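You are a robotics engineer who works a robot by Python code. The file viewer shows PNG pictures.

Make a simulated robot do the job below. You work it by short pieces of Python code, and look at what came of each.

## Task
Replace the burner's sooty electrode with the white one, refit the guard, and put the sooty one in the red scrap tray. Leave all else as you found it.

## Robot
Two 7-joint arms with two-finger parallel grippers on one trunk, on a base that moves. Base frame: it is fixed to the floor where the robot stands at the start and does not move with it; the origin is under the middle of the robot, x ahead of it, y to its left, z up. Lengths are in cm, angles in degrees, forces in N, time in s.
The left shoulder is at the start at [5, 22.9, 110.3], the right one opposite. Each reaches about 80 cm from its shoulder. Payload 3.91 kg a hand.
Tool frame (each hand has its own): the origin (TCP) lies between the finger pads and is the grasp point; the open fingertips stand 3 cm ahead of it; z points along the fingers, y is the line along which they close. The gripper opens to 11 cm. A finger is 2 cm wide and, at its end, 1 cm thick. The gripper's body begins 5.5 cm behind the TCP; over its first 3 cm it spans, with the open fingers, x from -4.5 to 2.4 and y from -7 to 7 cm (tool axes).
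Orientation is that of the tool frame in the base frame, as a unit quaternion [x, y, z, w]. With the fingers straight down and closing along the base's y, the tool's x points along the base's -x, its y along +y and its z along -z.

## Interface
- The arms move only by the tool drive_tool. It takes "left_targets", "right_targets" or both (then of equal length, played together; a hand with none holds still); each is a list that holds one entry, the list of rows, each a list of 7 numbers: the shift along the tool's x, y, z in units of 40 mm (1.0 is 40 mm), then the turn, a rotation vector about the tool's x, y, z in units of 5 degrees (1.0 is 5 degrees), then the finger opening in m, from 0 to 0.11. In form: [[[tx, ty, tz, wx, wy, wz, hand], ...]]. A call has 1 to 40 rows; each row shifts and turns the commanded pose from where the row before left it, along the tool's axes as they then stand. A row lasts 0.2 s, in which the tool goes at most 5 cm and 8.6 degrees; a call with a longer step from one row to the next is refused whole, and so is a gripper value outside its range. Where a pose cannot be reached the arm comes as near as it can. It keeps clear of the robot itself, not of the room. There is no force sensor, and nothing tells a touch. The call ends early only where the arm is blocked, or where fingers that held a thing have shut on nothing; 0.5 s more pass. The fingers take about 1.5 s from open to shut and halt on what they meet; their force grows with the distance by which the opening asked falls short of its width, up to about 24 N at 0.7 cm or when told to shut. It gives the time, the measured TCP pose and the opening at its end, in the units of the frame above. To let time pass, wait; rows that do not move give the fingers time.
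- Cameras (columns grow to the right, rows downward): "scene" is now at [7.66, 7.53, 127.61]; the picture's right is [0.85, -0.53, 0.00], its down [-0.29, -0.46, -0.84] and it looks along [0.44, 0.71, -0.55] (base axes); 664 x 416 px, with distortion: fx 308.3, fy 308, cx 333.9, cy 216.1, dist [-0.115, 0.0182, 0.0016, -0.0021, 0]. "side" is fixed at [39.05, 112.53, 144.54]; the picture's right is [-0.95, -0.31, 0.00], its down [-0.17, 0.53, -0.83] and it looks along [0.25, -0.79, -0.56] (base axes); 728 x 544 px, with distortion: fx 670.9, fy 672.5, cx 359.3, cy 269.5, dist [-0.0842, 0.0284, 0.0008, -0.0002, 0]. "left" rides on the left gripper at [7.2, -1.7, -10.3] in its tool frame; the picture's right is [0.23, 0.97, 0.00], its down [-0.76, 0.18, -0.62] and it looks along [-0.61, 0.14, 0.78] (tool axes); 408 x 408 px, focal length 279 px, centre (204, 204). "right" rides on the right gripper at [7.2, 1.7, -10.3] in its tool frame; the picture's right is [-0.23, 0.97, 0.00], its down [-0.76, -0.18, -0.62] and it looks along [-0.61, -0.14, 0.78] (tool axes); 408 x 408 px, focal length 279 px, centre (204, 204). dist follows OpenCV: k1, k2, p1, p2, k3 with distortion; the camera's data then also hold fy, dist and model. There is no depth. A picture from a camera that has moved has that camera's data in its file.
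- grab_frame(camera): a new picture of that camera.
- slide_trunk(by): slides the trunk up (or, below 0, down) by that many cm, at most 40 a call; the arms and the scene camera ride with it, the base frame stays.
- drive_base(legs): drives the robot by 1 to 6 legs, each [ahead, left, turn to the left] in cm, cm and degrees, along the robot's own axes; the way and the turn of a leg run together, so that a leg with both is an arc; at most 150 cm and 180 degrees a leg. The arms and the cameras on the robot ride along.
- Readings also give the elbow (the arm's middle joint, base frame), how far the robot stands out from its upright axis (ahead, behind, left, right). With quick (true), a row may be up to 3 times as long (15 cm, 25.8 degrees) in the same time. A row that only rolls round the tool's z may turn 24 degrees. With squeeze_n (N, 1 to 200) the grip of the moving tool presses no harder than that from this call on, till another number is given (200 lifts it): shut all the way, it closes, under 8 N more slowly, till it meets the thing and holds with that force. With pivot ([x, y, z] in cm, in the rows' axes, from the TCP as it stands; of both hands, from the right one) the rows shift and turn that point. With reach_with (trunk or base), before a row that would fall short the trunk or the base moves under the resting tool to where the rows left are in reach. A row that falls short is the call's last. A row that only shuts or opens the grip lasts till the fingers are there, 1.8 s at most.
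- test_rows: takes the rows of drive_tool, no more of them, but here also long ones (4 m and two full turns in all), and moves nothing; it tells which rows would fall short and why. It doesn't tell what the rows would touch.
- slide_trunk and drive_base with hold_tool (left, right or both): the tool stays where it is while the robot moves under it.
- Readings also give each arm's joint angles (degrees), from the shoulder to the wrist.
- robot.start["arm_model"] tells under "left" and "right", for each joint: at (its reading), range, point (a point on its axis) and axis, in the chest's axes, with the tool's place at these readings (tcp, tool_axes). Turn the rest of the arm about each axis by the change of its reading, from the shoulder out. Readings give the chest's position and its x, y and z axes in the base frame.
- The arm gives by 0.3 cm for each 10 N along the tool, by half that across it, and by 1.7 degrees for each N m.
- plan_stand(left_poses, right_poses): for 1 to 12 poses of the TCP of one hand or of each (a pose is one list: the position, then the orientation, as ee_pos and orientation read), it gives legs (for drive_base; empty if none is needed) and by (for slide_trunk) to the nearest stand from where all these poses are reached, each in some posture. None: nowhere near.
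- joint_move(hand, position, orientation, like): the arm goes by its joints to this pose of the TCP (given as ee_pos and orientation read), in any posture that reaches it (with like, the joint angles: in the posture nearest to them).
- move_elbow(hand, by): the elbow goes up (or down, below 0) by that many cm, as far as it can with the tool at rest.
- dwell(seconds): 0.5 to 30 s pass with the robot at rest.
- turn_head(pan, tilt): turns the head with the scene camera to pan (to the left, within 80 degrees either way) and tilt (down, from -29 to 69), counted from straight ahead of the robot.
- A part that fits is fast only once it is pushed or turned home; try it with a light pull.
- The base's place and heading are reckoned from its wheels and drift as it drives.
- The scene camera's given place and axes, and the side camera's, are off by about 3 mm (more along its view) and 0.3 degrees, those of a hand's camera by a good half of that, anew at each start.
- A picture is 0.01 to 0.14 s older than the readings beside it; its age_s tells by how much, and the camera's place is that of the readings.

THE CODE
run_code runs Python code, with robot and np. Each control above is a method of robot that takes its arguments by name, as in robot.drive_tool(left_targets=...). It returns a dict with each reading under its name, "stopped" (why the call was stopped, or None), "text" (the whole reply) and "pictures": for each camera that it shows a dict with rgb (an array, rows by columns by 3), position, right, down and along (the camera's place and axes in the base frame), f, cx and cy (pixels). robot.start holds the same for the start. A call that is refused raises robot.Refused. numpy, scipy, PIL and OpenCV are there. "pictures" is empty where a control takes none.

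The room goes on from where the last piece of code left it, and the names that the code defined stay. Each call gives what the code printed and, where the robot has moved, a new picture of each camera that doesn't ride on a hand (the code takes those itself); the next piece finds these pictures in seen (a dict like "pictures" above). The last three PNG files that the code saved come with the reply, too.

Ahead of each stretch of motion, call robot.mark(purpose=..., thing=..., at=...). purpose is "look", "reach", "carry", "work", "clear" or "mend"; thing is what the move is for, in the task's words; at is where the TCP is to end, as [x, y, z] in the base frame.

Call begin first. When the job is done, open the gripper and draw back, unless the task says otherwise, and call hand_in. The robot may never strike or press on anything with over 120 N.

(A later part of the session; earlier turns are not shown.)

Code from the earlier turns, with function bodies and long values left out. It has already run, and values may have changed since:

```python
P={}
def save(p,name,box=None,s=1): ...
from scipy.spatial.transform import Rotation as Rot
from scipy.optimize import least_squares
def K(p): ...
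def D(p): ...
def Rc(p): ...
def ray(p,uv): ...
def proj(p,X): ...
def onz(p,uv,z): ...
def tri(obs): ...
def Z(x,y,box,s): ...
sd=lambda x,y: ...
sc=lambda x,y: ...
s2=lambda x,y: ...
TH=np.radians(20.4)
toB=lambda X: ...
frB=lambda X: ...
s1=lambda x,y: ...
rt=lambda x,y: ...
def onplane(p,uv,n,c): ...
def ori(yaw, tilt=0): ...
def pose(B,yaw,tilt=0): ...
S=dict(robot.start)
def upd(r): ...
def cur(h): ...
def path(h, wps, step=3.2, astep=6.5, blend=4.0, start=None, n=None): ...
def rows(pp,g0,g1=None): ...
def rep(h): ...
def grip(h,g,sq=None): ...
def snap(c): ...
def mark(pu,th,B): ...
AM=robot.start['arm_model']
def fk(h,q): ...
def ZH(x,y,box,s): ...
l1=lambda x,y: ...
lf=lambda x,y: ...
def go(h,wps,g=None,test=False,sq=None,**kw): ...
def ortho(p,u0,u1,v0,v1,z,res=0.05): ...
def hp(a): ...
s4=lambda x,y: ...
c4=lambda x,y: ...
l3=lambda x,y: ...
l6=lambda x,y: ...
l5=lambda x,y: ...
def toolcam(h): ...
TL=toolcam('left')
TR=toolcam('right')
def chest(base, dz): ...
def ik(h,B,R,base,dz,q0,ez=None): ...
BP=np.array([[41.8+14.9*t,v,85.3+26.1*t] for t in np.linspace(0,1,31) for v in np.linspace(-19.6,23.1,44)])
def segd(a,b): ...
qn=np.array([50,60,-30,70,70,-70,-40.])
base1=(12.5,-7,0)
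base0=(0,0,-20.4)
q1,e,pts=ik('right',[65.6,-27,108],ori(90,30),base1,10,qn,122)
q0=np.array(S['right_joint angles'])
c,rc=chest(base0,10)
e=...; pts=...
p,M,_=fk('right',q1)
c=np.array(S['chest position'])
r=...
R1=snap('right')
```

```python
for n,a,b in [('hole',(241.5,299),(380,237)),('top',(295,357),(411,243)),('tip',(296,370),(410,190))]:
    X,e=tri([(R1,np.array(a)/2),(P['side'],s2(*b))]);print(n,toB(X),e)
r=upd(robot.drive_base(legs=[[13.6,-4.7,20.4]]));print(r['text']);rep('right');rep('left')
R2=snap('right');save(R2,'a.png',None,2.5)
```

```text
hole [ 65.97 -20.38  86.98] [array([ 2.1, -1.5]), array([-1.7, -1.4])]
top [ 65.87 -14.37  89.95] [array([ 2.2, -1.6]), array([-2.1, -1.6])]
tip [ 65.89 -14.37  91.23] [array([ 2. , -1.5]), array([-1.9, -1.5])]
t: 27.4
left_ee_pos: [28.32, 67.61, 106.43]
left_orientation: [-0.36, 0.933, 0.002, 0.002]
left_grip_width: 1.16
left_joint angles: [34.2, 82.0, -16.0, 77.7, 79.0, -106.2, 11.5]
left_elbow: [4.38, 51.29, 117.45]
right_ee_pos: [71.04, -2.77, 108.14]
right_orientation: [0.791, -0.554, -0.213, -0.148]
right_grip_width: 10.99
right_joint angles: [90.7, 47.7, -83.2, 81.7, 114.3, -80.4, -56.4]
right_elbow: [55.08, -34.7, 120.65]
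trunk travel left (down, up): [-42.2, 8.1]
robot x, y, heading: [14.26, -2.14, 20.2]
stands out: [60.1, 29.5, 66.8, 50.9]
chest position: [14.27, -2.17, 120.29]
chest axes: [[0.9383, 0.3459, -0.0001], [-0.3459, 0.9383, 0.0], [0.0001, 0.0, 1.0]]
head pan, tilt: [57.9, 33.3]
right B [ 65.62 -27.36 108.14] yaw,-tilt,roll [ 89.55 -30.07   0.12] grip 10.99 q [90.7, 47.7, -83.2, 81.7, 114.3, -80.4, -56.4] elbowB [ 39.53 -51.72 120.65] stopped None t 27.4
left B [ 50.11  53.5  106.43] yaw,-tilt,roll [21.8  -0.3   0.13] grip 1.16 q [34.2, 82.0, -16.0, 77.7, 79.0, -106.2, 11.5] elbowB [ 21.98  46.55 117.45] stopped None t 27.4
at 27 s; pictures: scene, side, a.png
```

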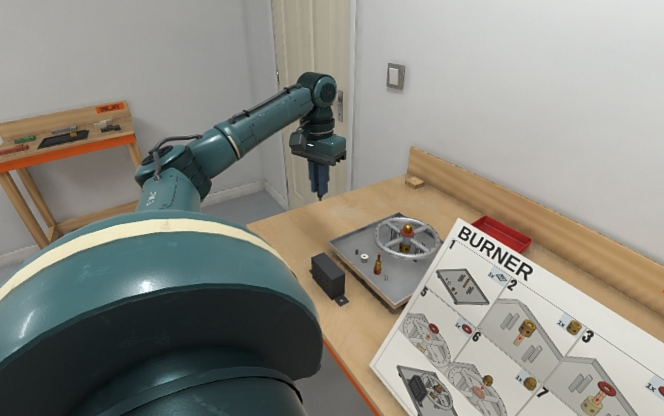

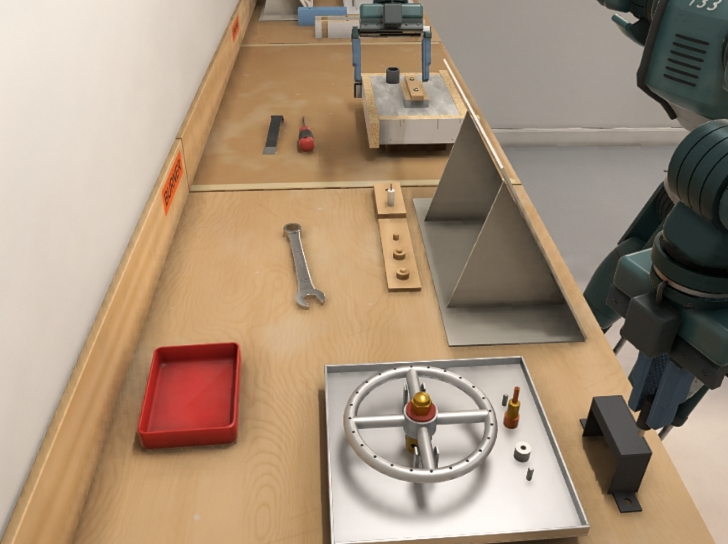

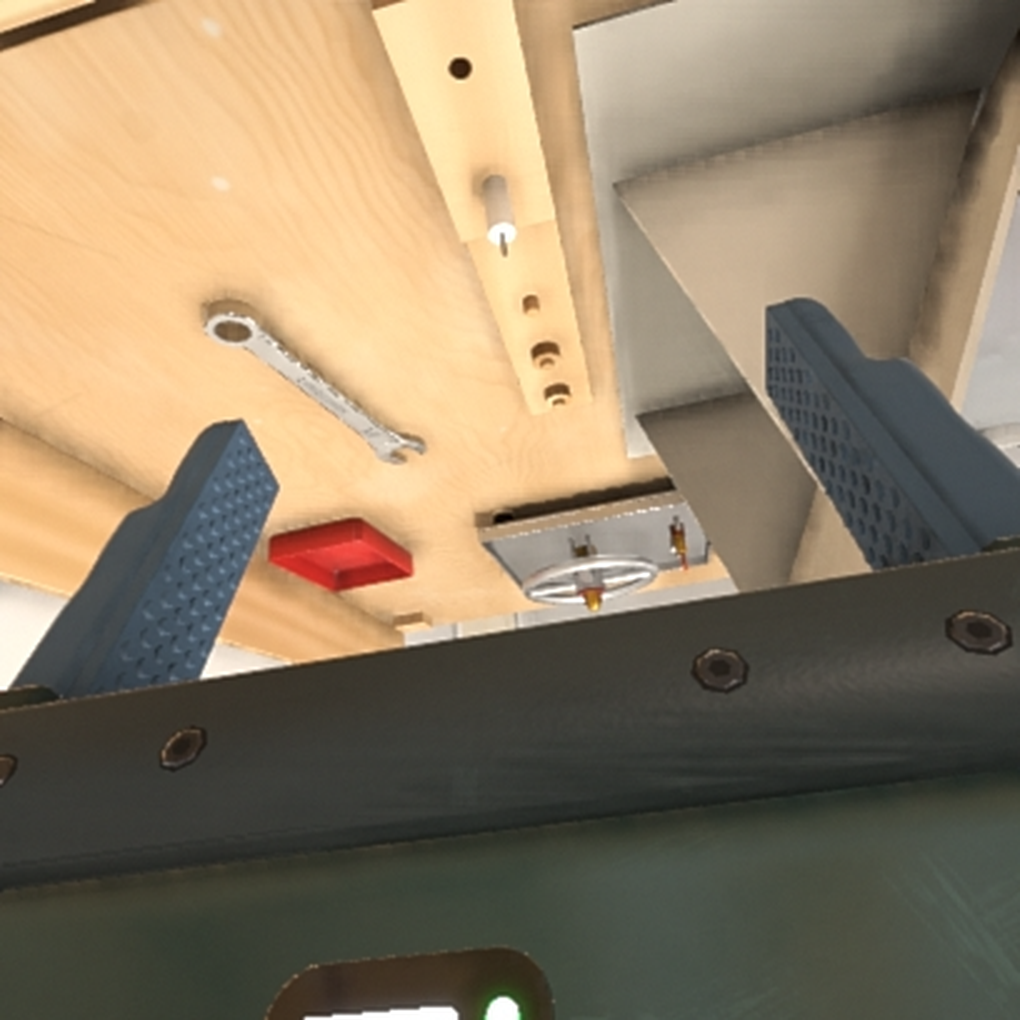

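```python
r2=lambda x,y:(R2,np.array([x,y])/2.5)
Wt=toB(onz(*r2(502,233),89.95));print(Wt,toB(onz(*r2(460,68),86.95)),toB(onz(*r2(575,29),85.3)),toB(onz(*r2(614,184),85.3)))
ax=np.array([0,0.5,-0.866])
Tg=np.array([Wt[0],Wt[1],89.45])-1.6*ax
W=[(Tg-6*ax,ori(90,30))]
go('right',W+[(Tg,ori(90,30))],test=True)
if abs(Wt[0]-65.8)<1.2 and abs(Wt[1]+14.3)<1.5:
    go('right',W,g=3.6,step=2.4)
    R3=snap('right');S10=snap('side');save(R3,'a.png',(100,50,300,210),6);save(S10,'b.png',(320,0,520,230),4)
```

```text
[ 66.69 -14.1   89.95] [ 66.76 -20.01  86.95] [ 62.02 -19.11  85.3 ] [ 60.98 -10.68  85.3 ]
9 every row is in reach
right B [ 66.64 -17.74  95.98] yaw,-tilt,roll [ 90.13 -29.86  -0.17] grip 3.6 q [80.0, 35.2, -88.2, 78.6, 106.3, -64.7, -53.1] elbowB [ 43.86 -46.2  115.69] stopped None t 29.7
at 30 s; pictures: scene, side, a.png, b.png
```

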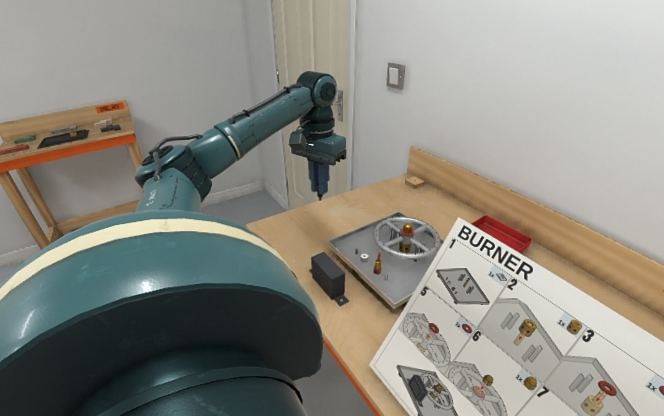

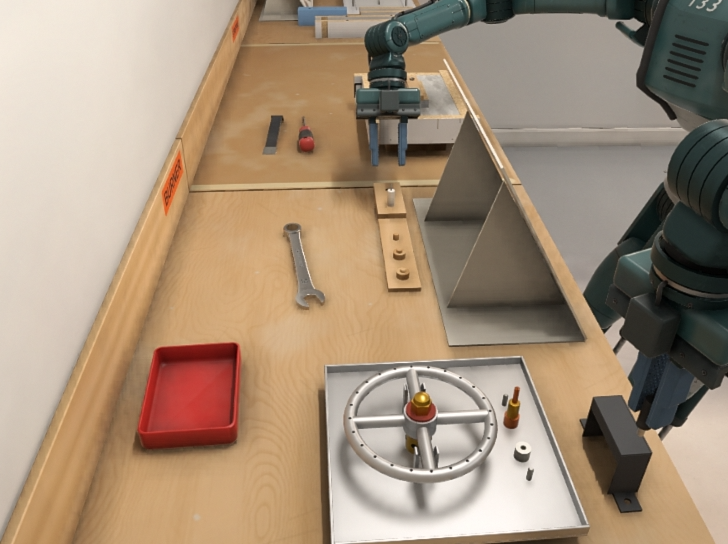

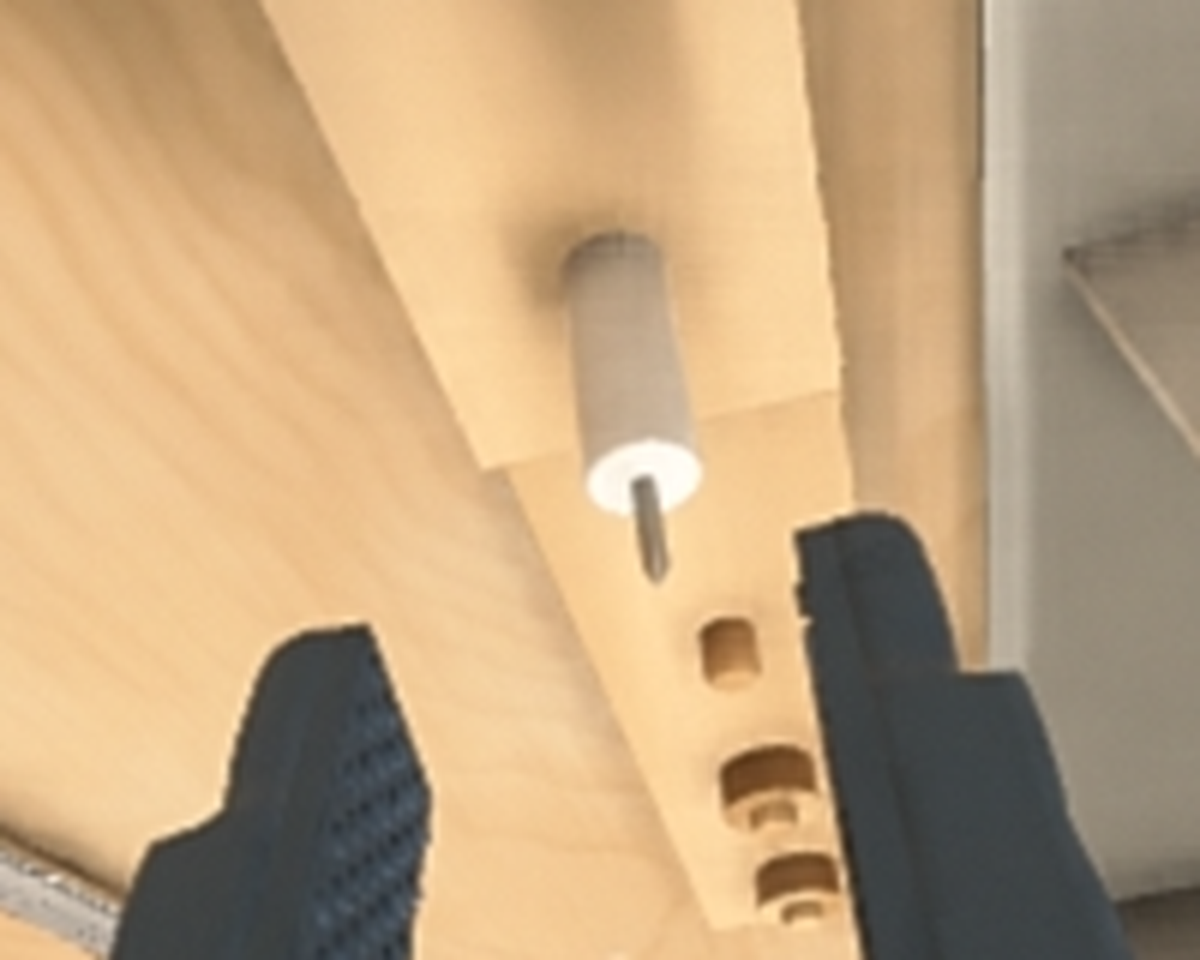

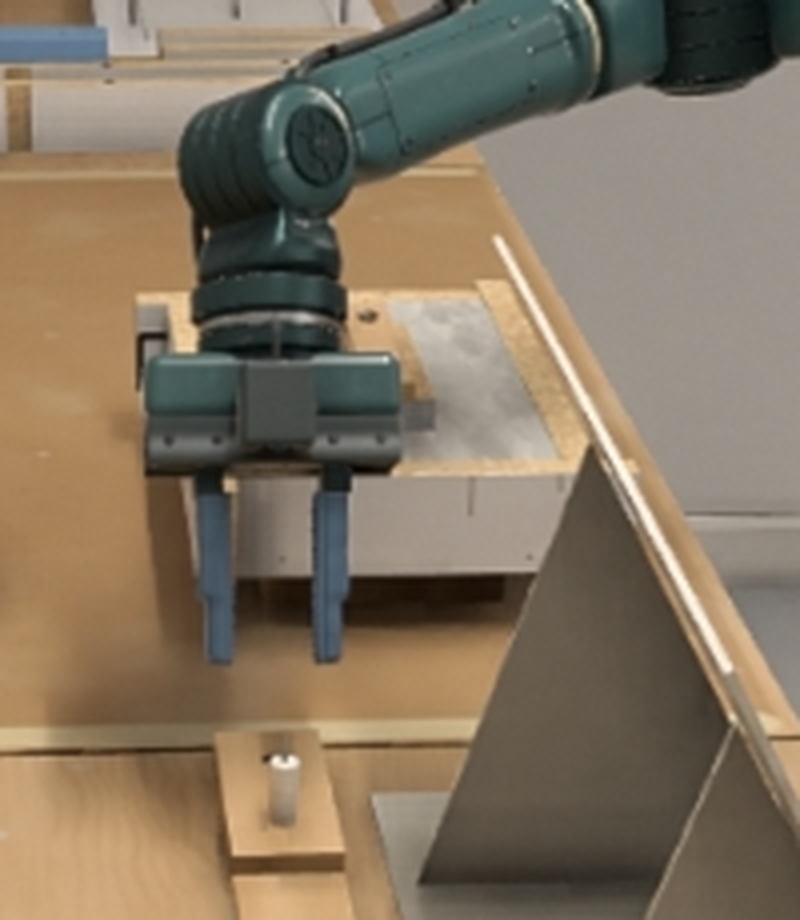

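```python
obsR=[((1,-1),10.99,np.array([243,420])/2.5),((-1,-1),10.99,np.array([279,487])/2.5),((1,1),10.99,np.array([766,308])/2.5),((-1,1),10.99,np.array([767,390])/2.5),
      ((1,-1),3.6,ZH(370,624,(100,50),6)),((-1,-1),3.6,ZH(432,797,(100,50),6)),((1,1),3.6,ZH(797,533,(100,50),6))]
obsL=[((1,-1),11,ZH(147,320,(60,40),4)),((-1,-1),11,ZH(150,460,(60,40),4)),((1,1),11,ZH(995,503,(60,40),4)),((-1,1),11,ZH(934,610,(60,40),4)),
      ((1,-1),3.58,ZH(433,513,(100,50),6)),((1,1),3.58,ZH(858,608,(100,50),6)),((-1,1),3.58,ZH(793,783,(100,50),6))]
for o in obsR: print(o[0],o[1],onz(TR,o[2],3))
def pert(T,x):
    r=Rot.from_rotvec(np.radians(x[3:6]));d=dict(T);d['position']=T['position']+x[:3]
    for k in('right','down','along'):d[k]=r.apply(T[k])
    return d
def f(x):
    e=[]
    for T,ob,y in((TR,obsR,x[:6]),(TL,obsL,x[6:12])):
        c=pert(T,y)
        for (a,b),g,uv in ob:e+=list((proj(c,[a*x[13],b*(g/2+x[12]),3])[0]-uv)/0.5)
        e+=list(y[:3]/0.18)+list(y[3:]/0.18)
    return np.array(e)
s=least_squares(f,np.r_[np.zeros(12),0.1,1]);print(s.x,np.abs(s.fun).max())
TRc=pert(TR,s.x[:6]);TLc=pert(TL,s.x[6:12])
def hcam(h,pic):
    p,r=cur(h);T=TRc if h=='right' else TLc;d=dict(T);d['rgb']=pic['rgb'];d['position']=p+r.apply(T['position'])
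    for k in('right','down','along'):d[k]=r.apply(T[k])
    d['tool']=(p,r);return d
R3c=hcam('right',R3)
p,r=cur('right');print(r.inv().apply(R3['position']-p),np.round(r.inv().apply(Rc(R3)),4).tolist())
for c in (R3,R3c): print(toB(onz(c,ZH(645,478,(100,50),6),89.95)),toB(onz(c,ZH(614,266,(100,50),6),86.95)))
X,e=tri([r2(502,233),(R3,ZH(645,478,(100,50),6))]);print(toB(X),e)
```

```text
(1, -1) 10.99 [ 0.71 -5.9   3.  ]
(-1, -1) 10.99 [-1.18 -5.92  3.  ]
(1, 1) 10.99 [0.7  5.39 3.  ]
(-1, 1) 10.99 [-1.18  5.4   3.  ]
(1, -1) 3.6 [ 0.72 -2.15  3.  ]
(-1, -1) 3.6 [-1.19 -2.17  3.  ]
(1, 1) 3.6 [0.71 1.7  3.  ]
[ 0.16  0.19  0.12 -0.1   0.04 -0.09  0.06 -0.01  0.12 -0.01  0.03  0.13  0.1   0.95] 1.9844397234015219
[  7.28   1.6  -10.26] [[-0.2253, 0.9743, -0.0008], [-0.7608, -0.1765, -0.6246], [-0.6086, -0.1401, 0.7809]]
[ 66.53 -14.07  89.95] [ 66.55 -14.07  86.95]
[ 66.22 -14.32  89.95] [ 66.23 -14.28  86.95]
[ 66.6  -14.2   90.05] [array([ 0.6, -0.1]), array([-1.2,  0.2])]
at 30 s; pictures: none, as the robot has not moved
```

```python
Tg=np.array([66.22,-14.3,89.45])-1.6*ax
go('right',[(Tg,ori(90,30))],step=2)
R4=hcam('right',snap('right'));save(R4,'a.png',(100,70,300,230),6)
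print(proj(R4,frB([66.22,-14.3,89.95]))[0]*6-[600,420])
```

```text
right B [ 66.25 -15.24  90.81] yaw,-tilt,roll [ 90.05 -29.89  -0.15] grip 3.6 q [74.8, 30.9, -89.3, 75.6, 102.8, -59.9, -53.0] elbowB [ 44.18 -44.28 112.67] stopped None t 30.9
[616.55 700.33]
at 31 s; pictures: scene, side, a.png
```

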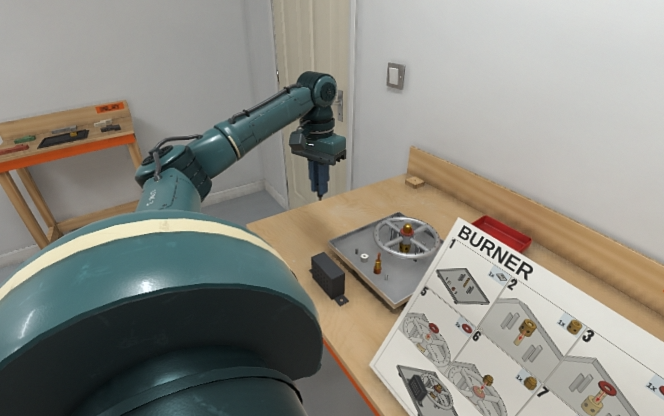

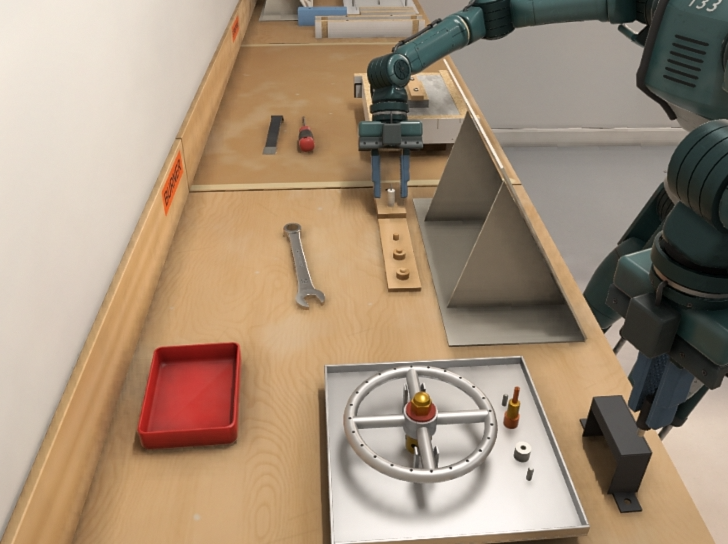

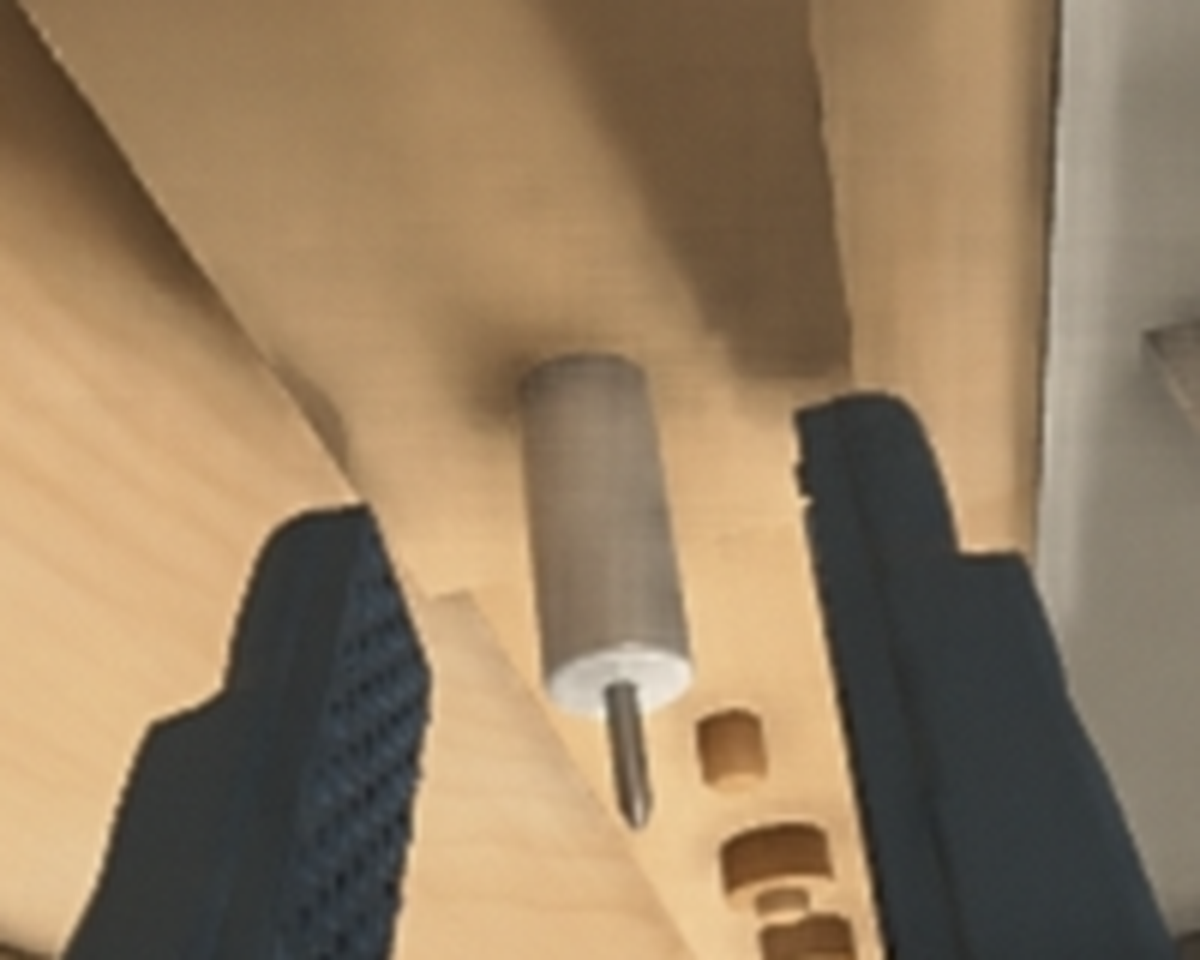

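```python
grip('right',0)
R5=hcam('right',snap('right'));save(R5,'a.png',(100,70,300,230),6)
if 1.0<S['right_grip_width']<1.35:
    p,r=cur('right');B=toB(p)
    mark('carry','white electrode',[55.5,43.8,92.8])
    go('right',[(B+[0,0,4],r)],step=1.0)
    R6=hcam('right',snap('right'));save(R6,'b.png',(100,70,300,230),6);S11=snap('side');save(S11,'c.png',(350,140,440,230),10)
```

```text
right B [ 66.22 -15.14  90.9 ] yaw,-tilt,roll [ 90.05 -29.89  -0.15] grip 1.17 q [74.9, 30.9, -89.3, 75.7, 102.8, -59.9, -52.9] elbowB [ 44.18 -44.28 112.67] stopped None t 31.7
right B [ 66.3  -15.15  94.91] yaw,-tilt,roll [ 90.05 -29.89  -0.15] grip 1.17 q [78.7, 32.1, -88.7, 78.3, 104.2, -62.7, -50.4] elbowB [ 44.4  -44.94 114.89] stopped None t 33.4
at 33 s; pictures: scene, side, a.png, b.png, c.png
```

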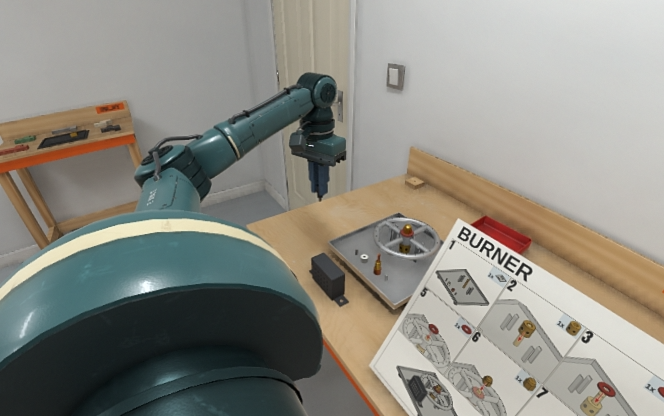

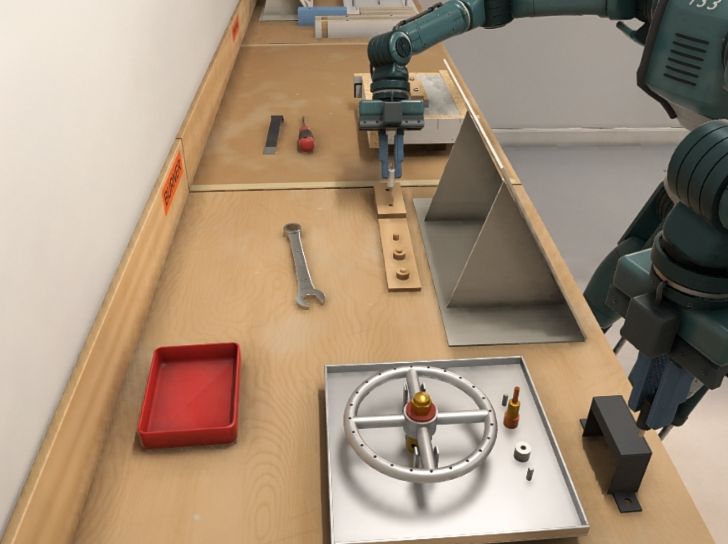

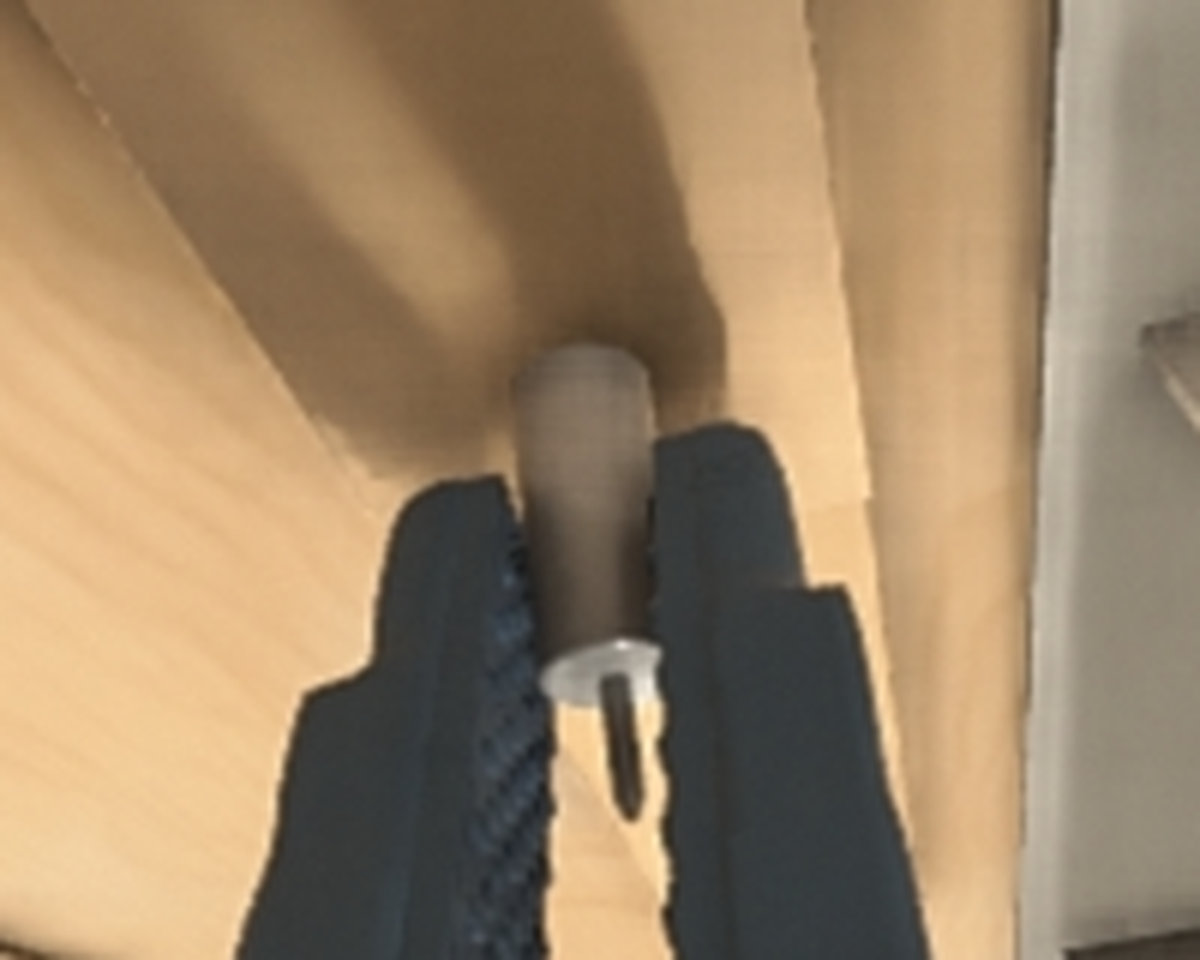

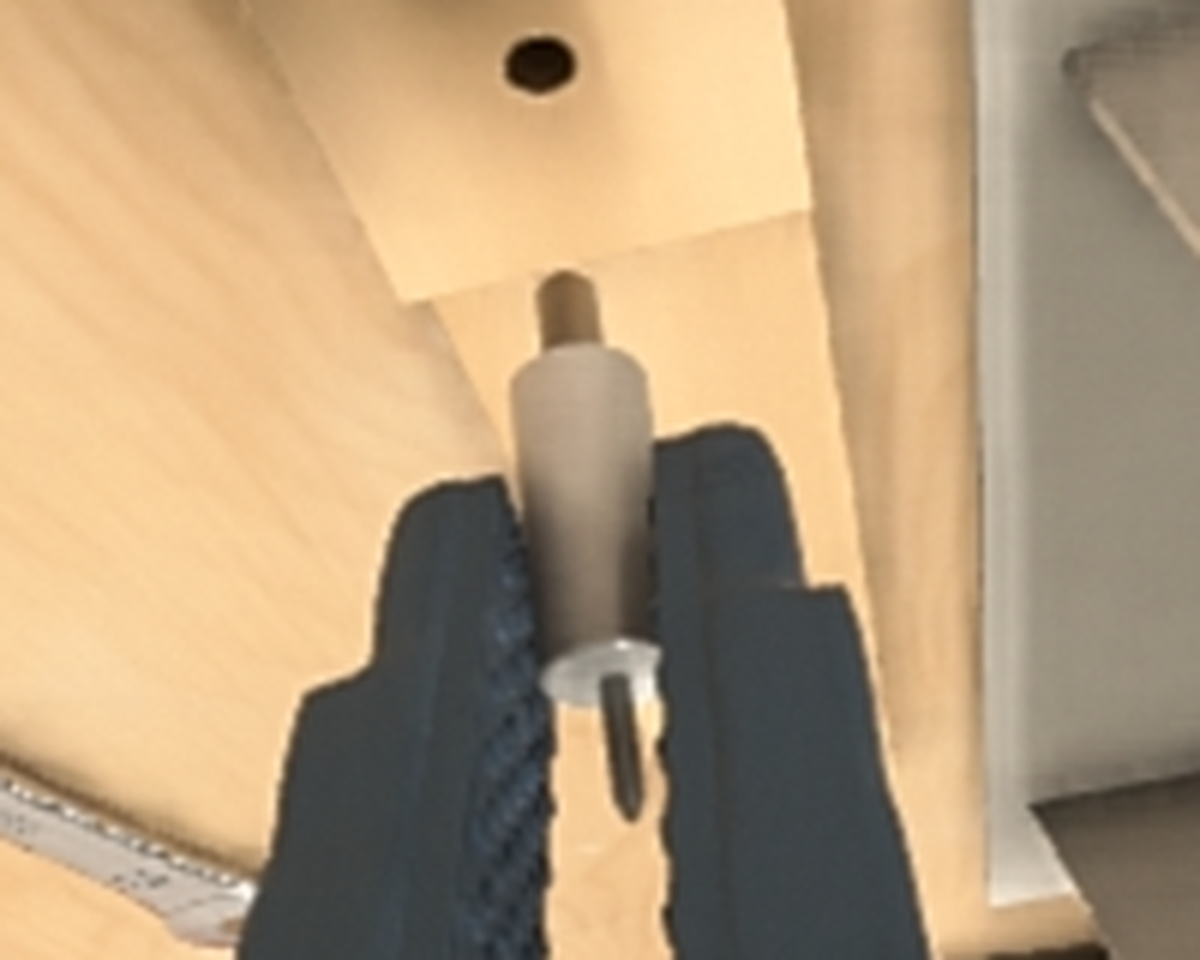

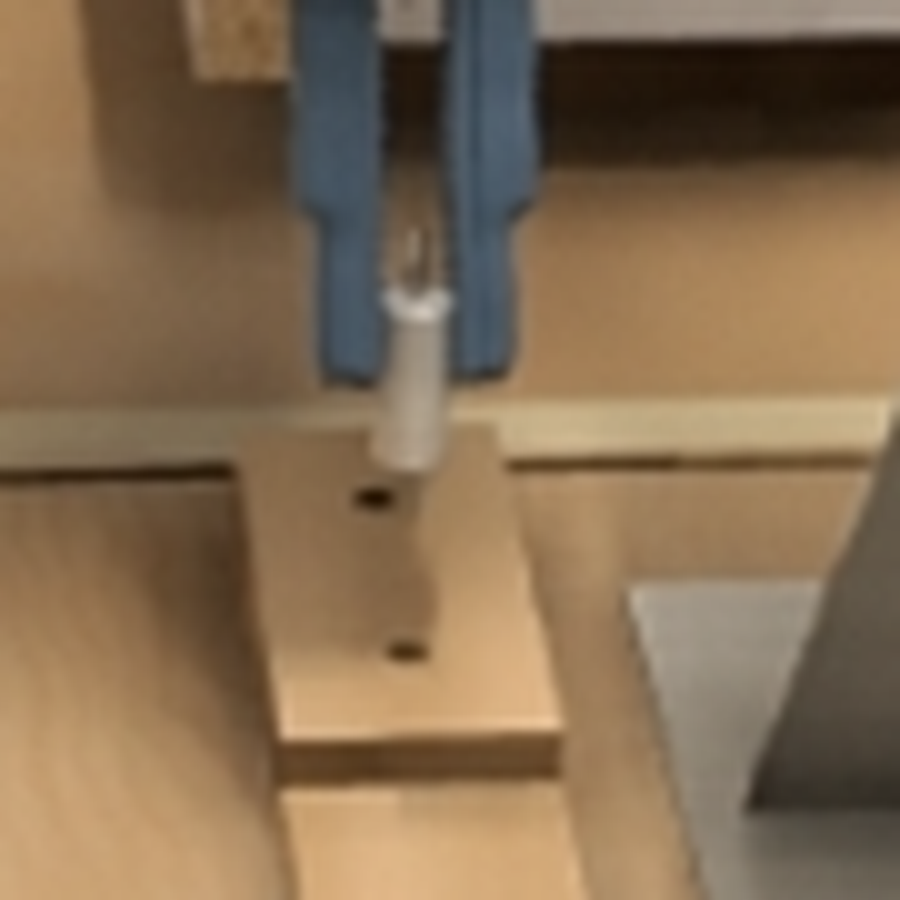

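```python
W=[([67,-24,107],ori(80,30)),([64,-22,121],ori(35,30)),([58.5,-19,121.5],ori(1.5,30))]
go('right',W,test=True)
pp=path('right',W)
pts=np.array([[x,y,z] for x in(-2.6,2.6) for y in(-7,0,7) for z in(-5.5,-12)]+[[10,0,-9],[10,5,-9],[-6,0,-9],[1.9,0,4.9],[5,0,-19],[0,5,-19],[0,-5,-19]])
print([round(min(np.linalg.norm(BP+[0.6,0,0]-toB(p+r.apply(x)),axis=1).min() for x in pts),1) for p,r in pp])
```

```text
19 every row is in reach
[np.float64(4.1), np.float64(3.7), np.float64(3.0), np.float64(3.2), np.float64(3.6), np.float64(3.5), np.float64(4.4), np.float64(5.3), np.float64(6.5), np.float64(6.9), np.float64(8.1), np.float64(8.4), np.float64(8.4), np.float64(8.3), np.float64(7.7), np.float64(6.9), np.float64(6.2), np.float64(5.7), np.float64(5.4), np.float64(5.3)]
at 33 s; pictures: scene, side
```

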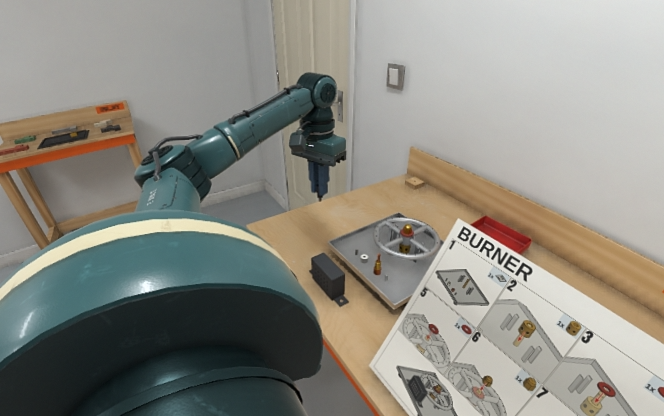

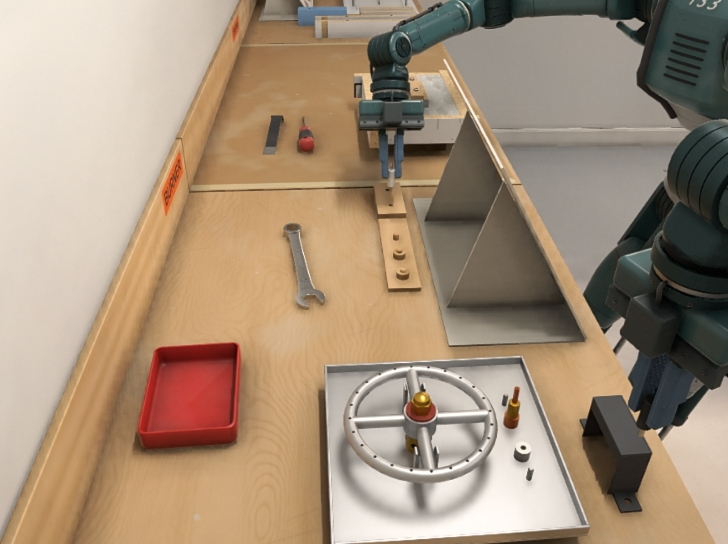

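```python
W=[([67.5,-25.5,105],ori(82,30)),([64,-22.5,121],ori(35,30)),([58.5,-19,121.5],ori(1.5,30))]
go('right',W)
R7=snap('right');save(R7,'a.png',None,2)
```

```text
right B [ 58.4  -19.25 121.46] yaw,-tilt,roll [  1.57 -29.8    0.36] grip 1.17 q [119.4, 38.2, -90.1, 111.4, 90.1, -88.7, 71.7] elbowB [ 39.76 -47.51 132.69] stopped None t 37.7
at 38 s; pictures: scene, side, a.png
```

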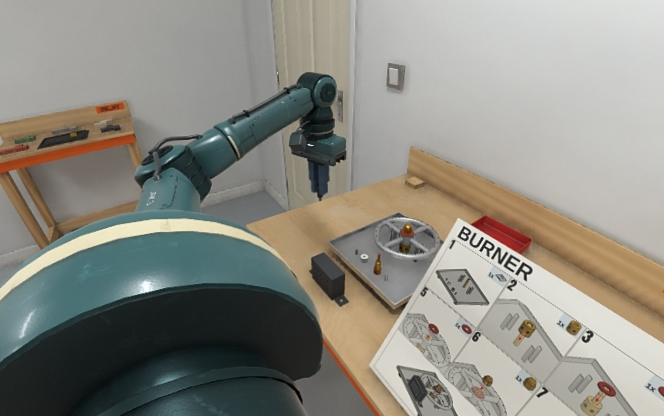

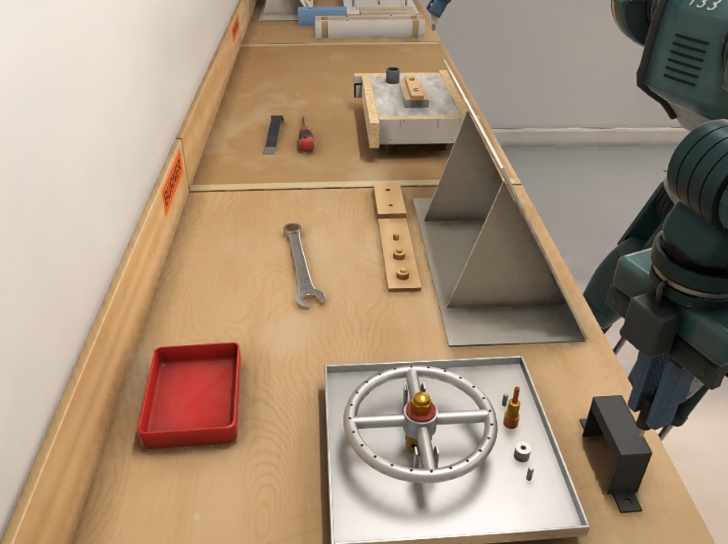

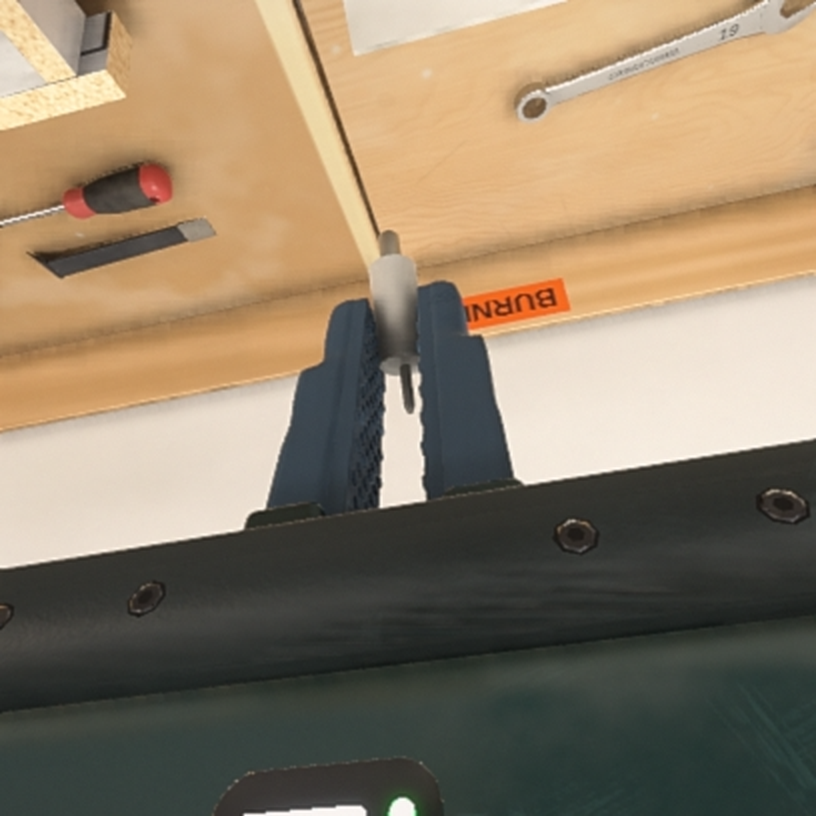

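```python
C=seen['scene']
fl=[toB(onz(C,uv,0)) for uv in [(262,190),(285,210),(215,205)]]+[toB(onz(C,(135,133),85))];print(fl)
if min(x[1] for x in fl)>150:
    r=upd(robot.drive_base(legs=[[-2.5,63,0]]));print(r['text']);rep('right');rep('left')
    R8=hcam('right',snap('right'));save(R8,'a.png',None,2)
```

```text
[array([ 98.9 , 251.74,   0.  ]), array([102.39, 207.58,   0.  ]), array([ 53.7 , 248.33,   0.  ]), array([ 12.35, 205.22,  85.  ])]
t: 43.5
left_ee_pos: [4.83, 126.08, 106.44]
left_orientation: [-0.357, 0.934, 0.002, 0.001]
left_grip_width: 1.16
left_joint angles: [34.2, 82.0, -16.0, 77.7, 79.1, -106.2, 11.5]
left_elbow: [-19.32, 109.53, 117.25]
right_ee_pos: [37.45, 60.6, 121.53]
right_orientation: [-0.183, 0.949, 0.049, 0.252]
right_grip_width: 1.17
right_joint angles: [119.4, 38.2, -90.1, 111.5, 89.9, -88.7, 71.6]
right_elbow: [29.51, 27.38, 132.59]
trunk travel left (down, up): [-42.3, 8.0]
robot x, y, heading: [-9.41, 56.19, 19.9]
stands out: [48.4, 29.5, 66.8, 46.2]
chest position: [-9.78, 56.3, 120.37]
chest axes: [[0.9409, 0.3386, -0.0005], [-0.3386, 0.9409, -0.0003], [0.0004, 0.0004, 1.0]]
head pan, tilt: [57.9, 33.3]
right B [ 56.22  43.75 121.53] yaw,-tilt,roll [  1.42 -29.75   0.05] grip 1.17 q [119.4, 38.2, -90.1, 111.5, 89.9, -88.7, 71.6] elbowB [ 37.2   15.38 132.59] stopped None t 43.5
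left B [ 48.48 116.49 106.44] yaw,-tilt,roll [21.44 -0.19  0.17] grip 1.16 q [34.2, 82.0, -16.0, 77.7, 79.1, -106.2, 11.5] elbowB [ 20.07 109.39 117.25] stopped None t 43.5
at 44 s; pictures: scene, side, a.png
```

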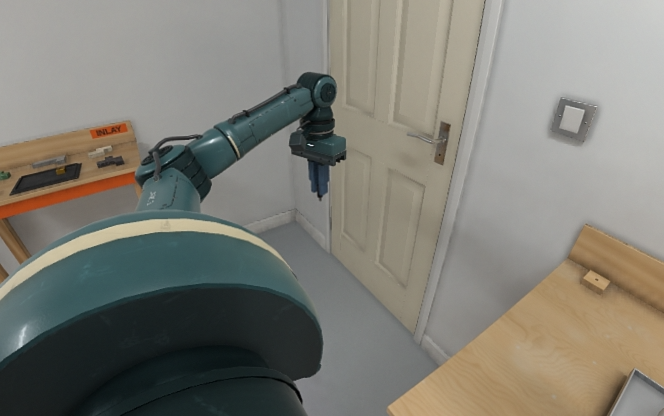

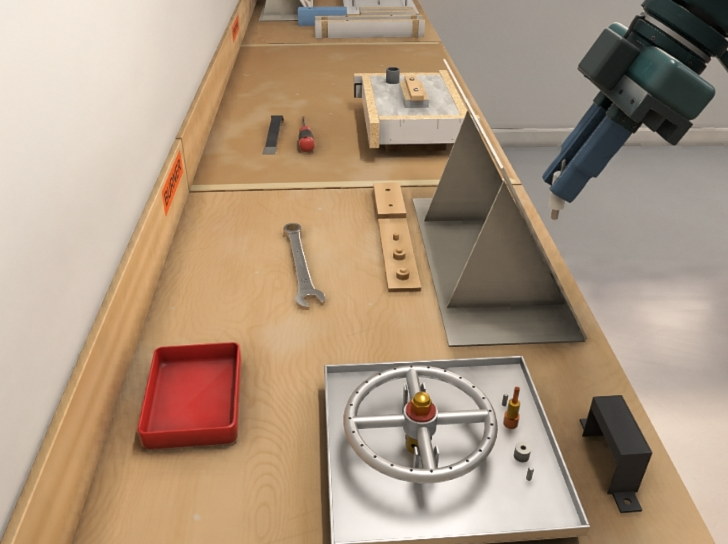

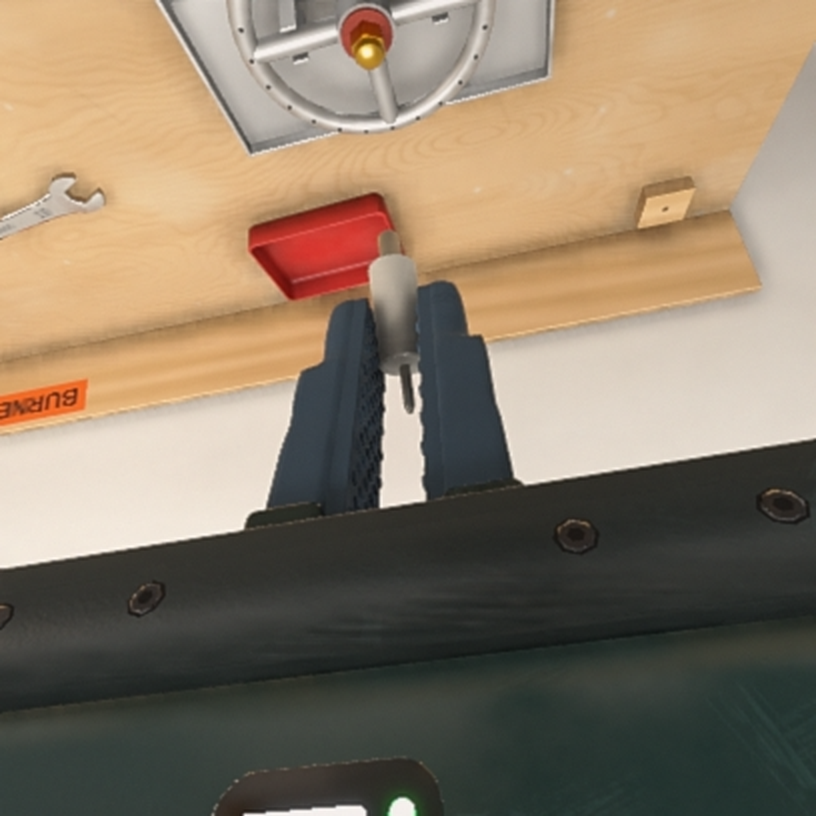

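```python
mark('look','burner',toB(cur('right')[0]))
upd(robot.turn_head(pan=-16,tilt=50))
R8=hcam('right',snap('right'));S12=snap('side');C12=snap('scene')
print('nut',toB(onz(R8,np.array([369,53])/2,94.7)),'pan corners',toB(onz(R8,np.array([250,155])/2,88.6)),toB(onz(R8,np.array([551,78])/2,88.6)))
z6=lambda x,y:ZH(x,y,(100,70),6)
print('hole',toB(onz(R6,z6(540,64),86.95)))
X,e=tri([(R3c,ZH(645,478,(100,50),6)),(R4,z6(619,681))]);print(toB(X),e)
X,e=tri([(R6,z6(540,64)),(R5,z6(580,386))]);print(toB(X),e)
save(S12,'a.png',(520,140,610,230),10);save(C12,'b.png',(240,130,430,290),5);save(R8,'c.png',(160,100,240,220),9)
rep('right')
```

```text
nut [67.02 42.85 94.7 ] pan corners [77.17 30.83 88.6 ] [76.71 55.44 88.6 ]
hole [ 66.26 -14.12  86.95]
[ 66.28 -13.66  89.46] [array([0.1, 0. ]), array([-0.1, -0. ])]
[ 66.29 -13.67  86.49] [array([ 0.6, -0.1]), array([-0.6,  0.1])]
right B [ 56.17  43.72 121.55] yaw,-tilt,roll [  1.38 -29.66   0.2 ] grip 1.17 q [119.4, 38.2, -90.1, 111.5, 89.9, -88.7, 71.6] elbowB [ 37.24  15.43 132.75] stopped None t 45.4
at 45 s; pictures: scene, side, a.png, b.png, c.png
```

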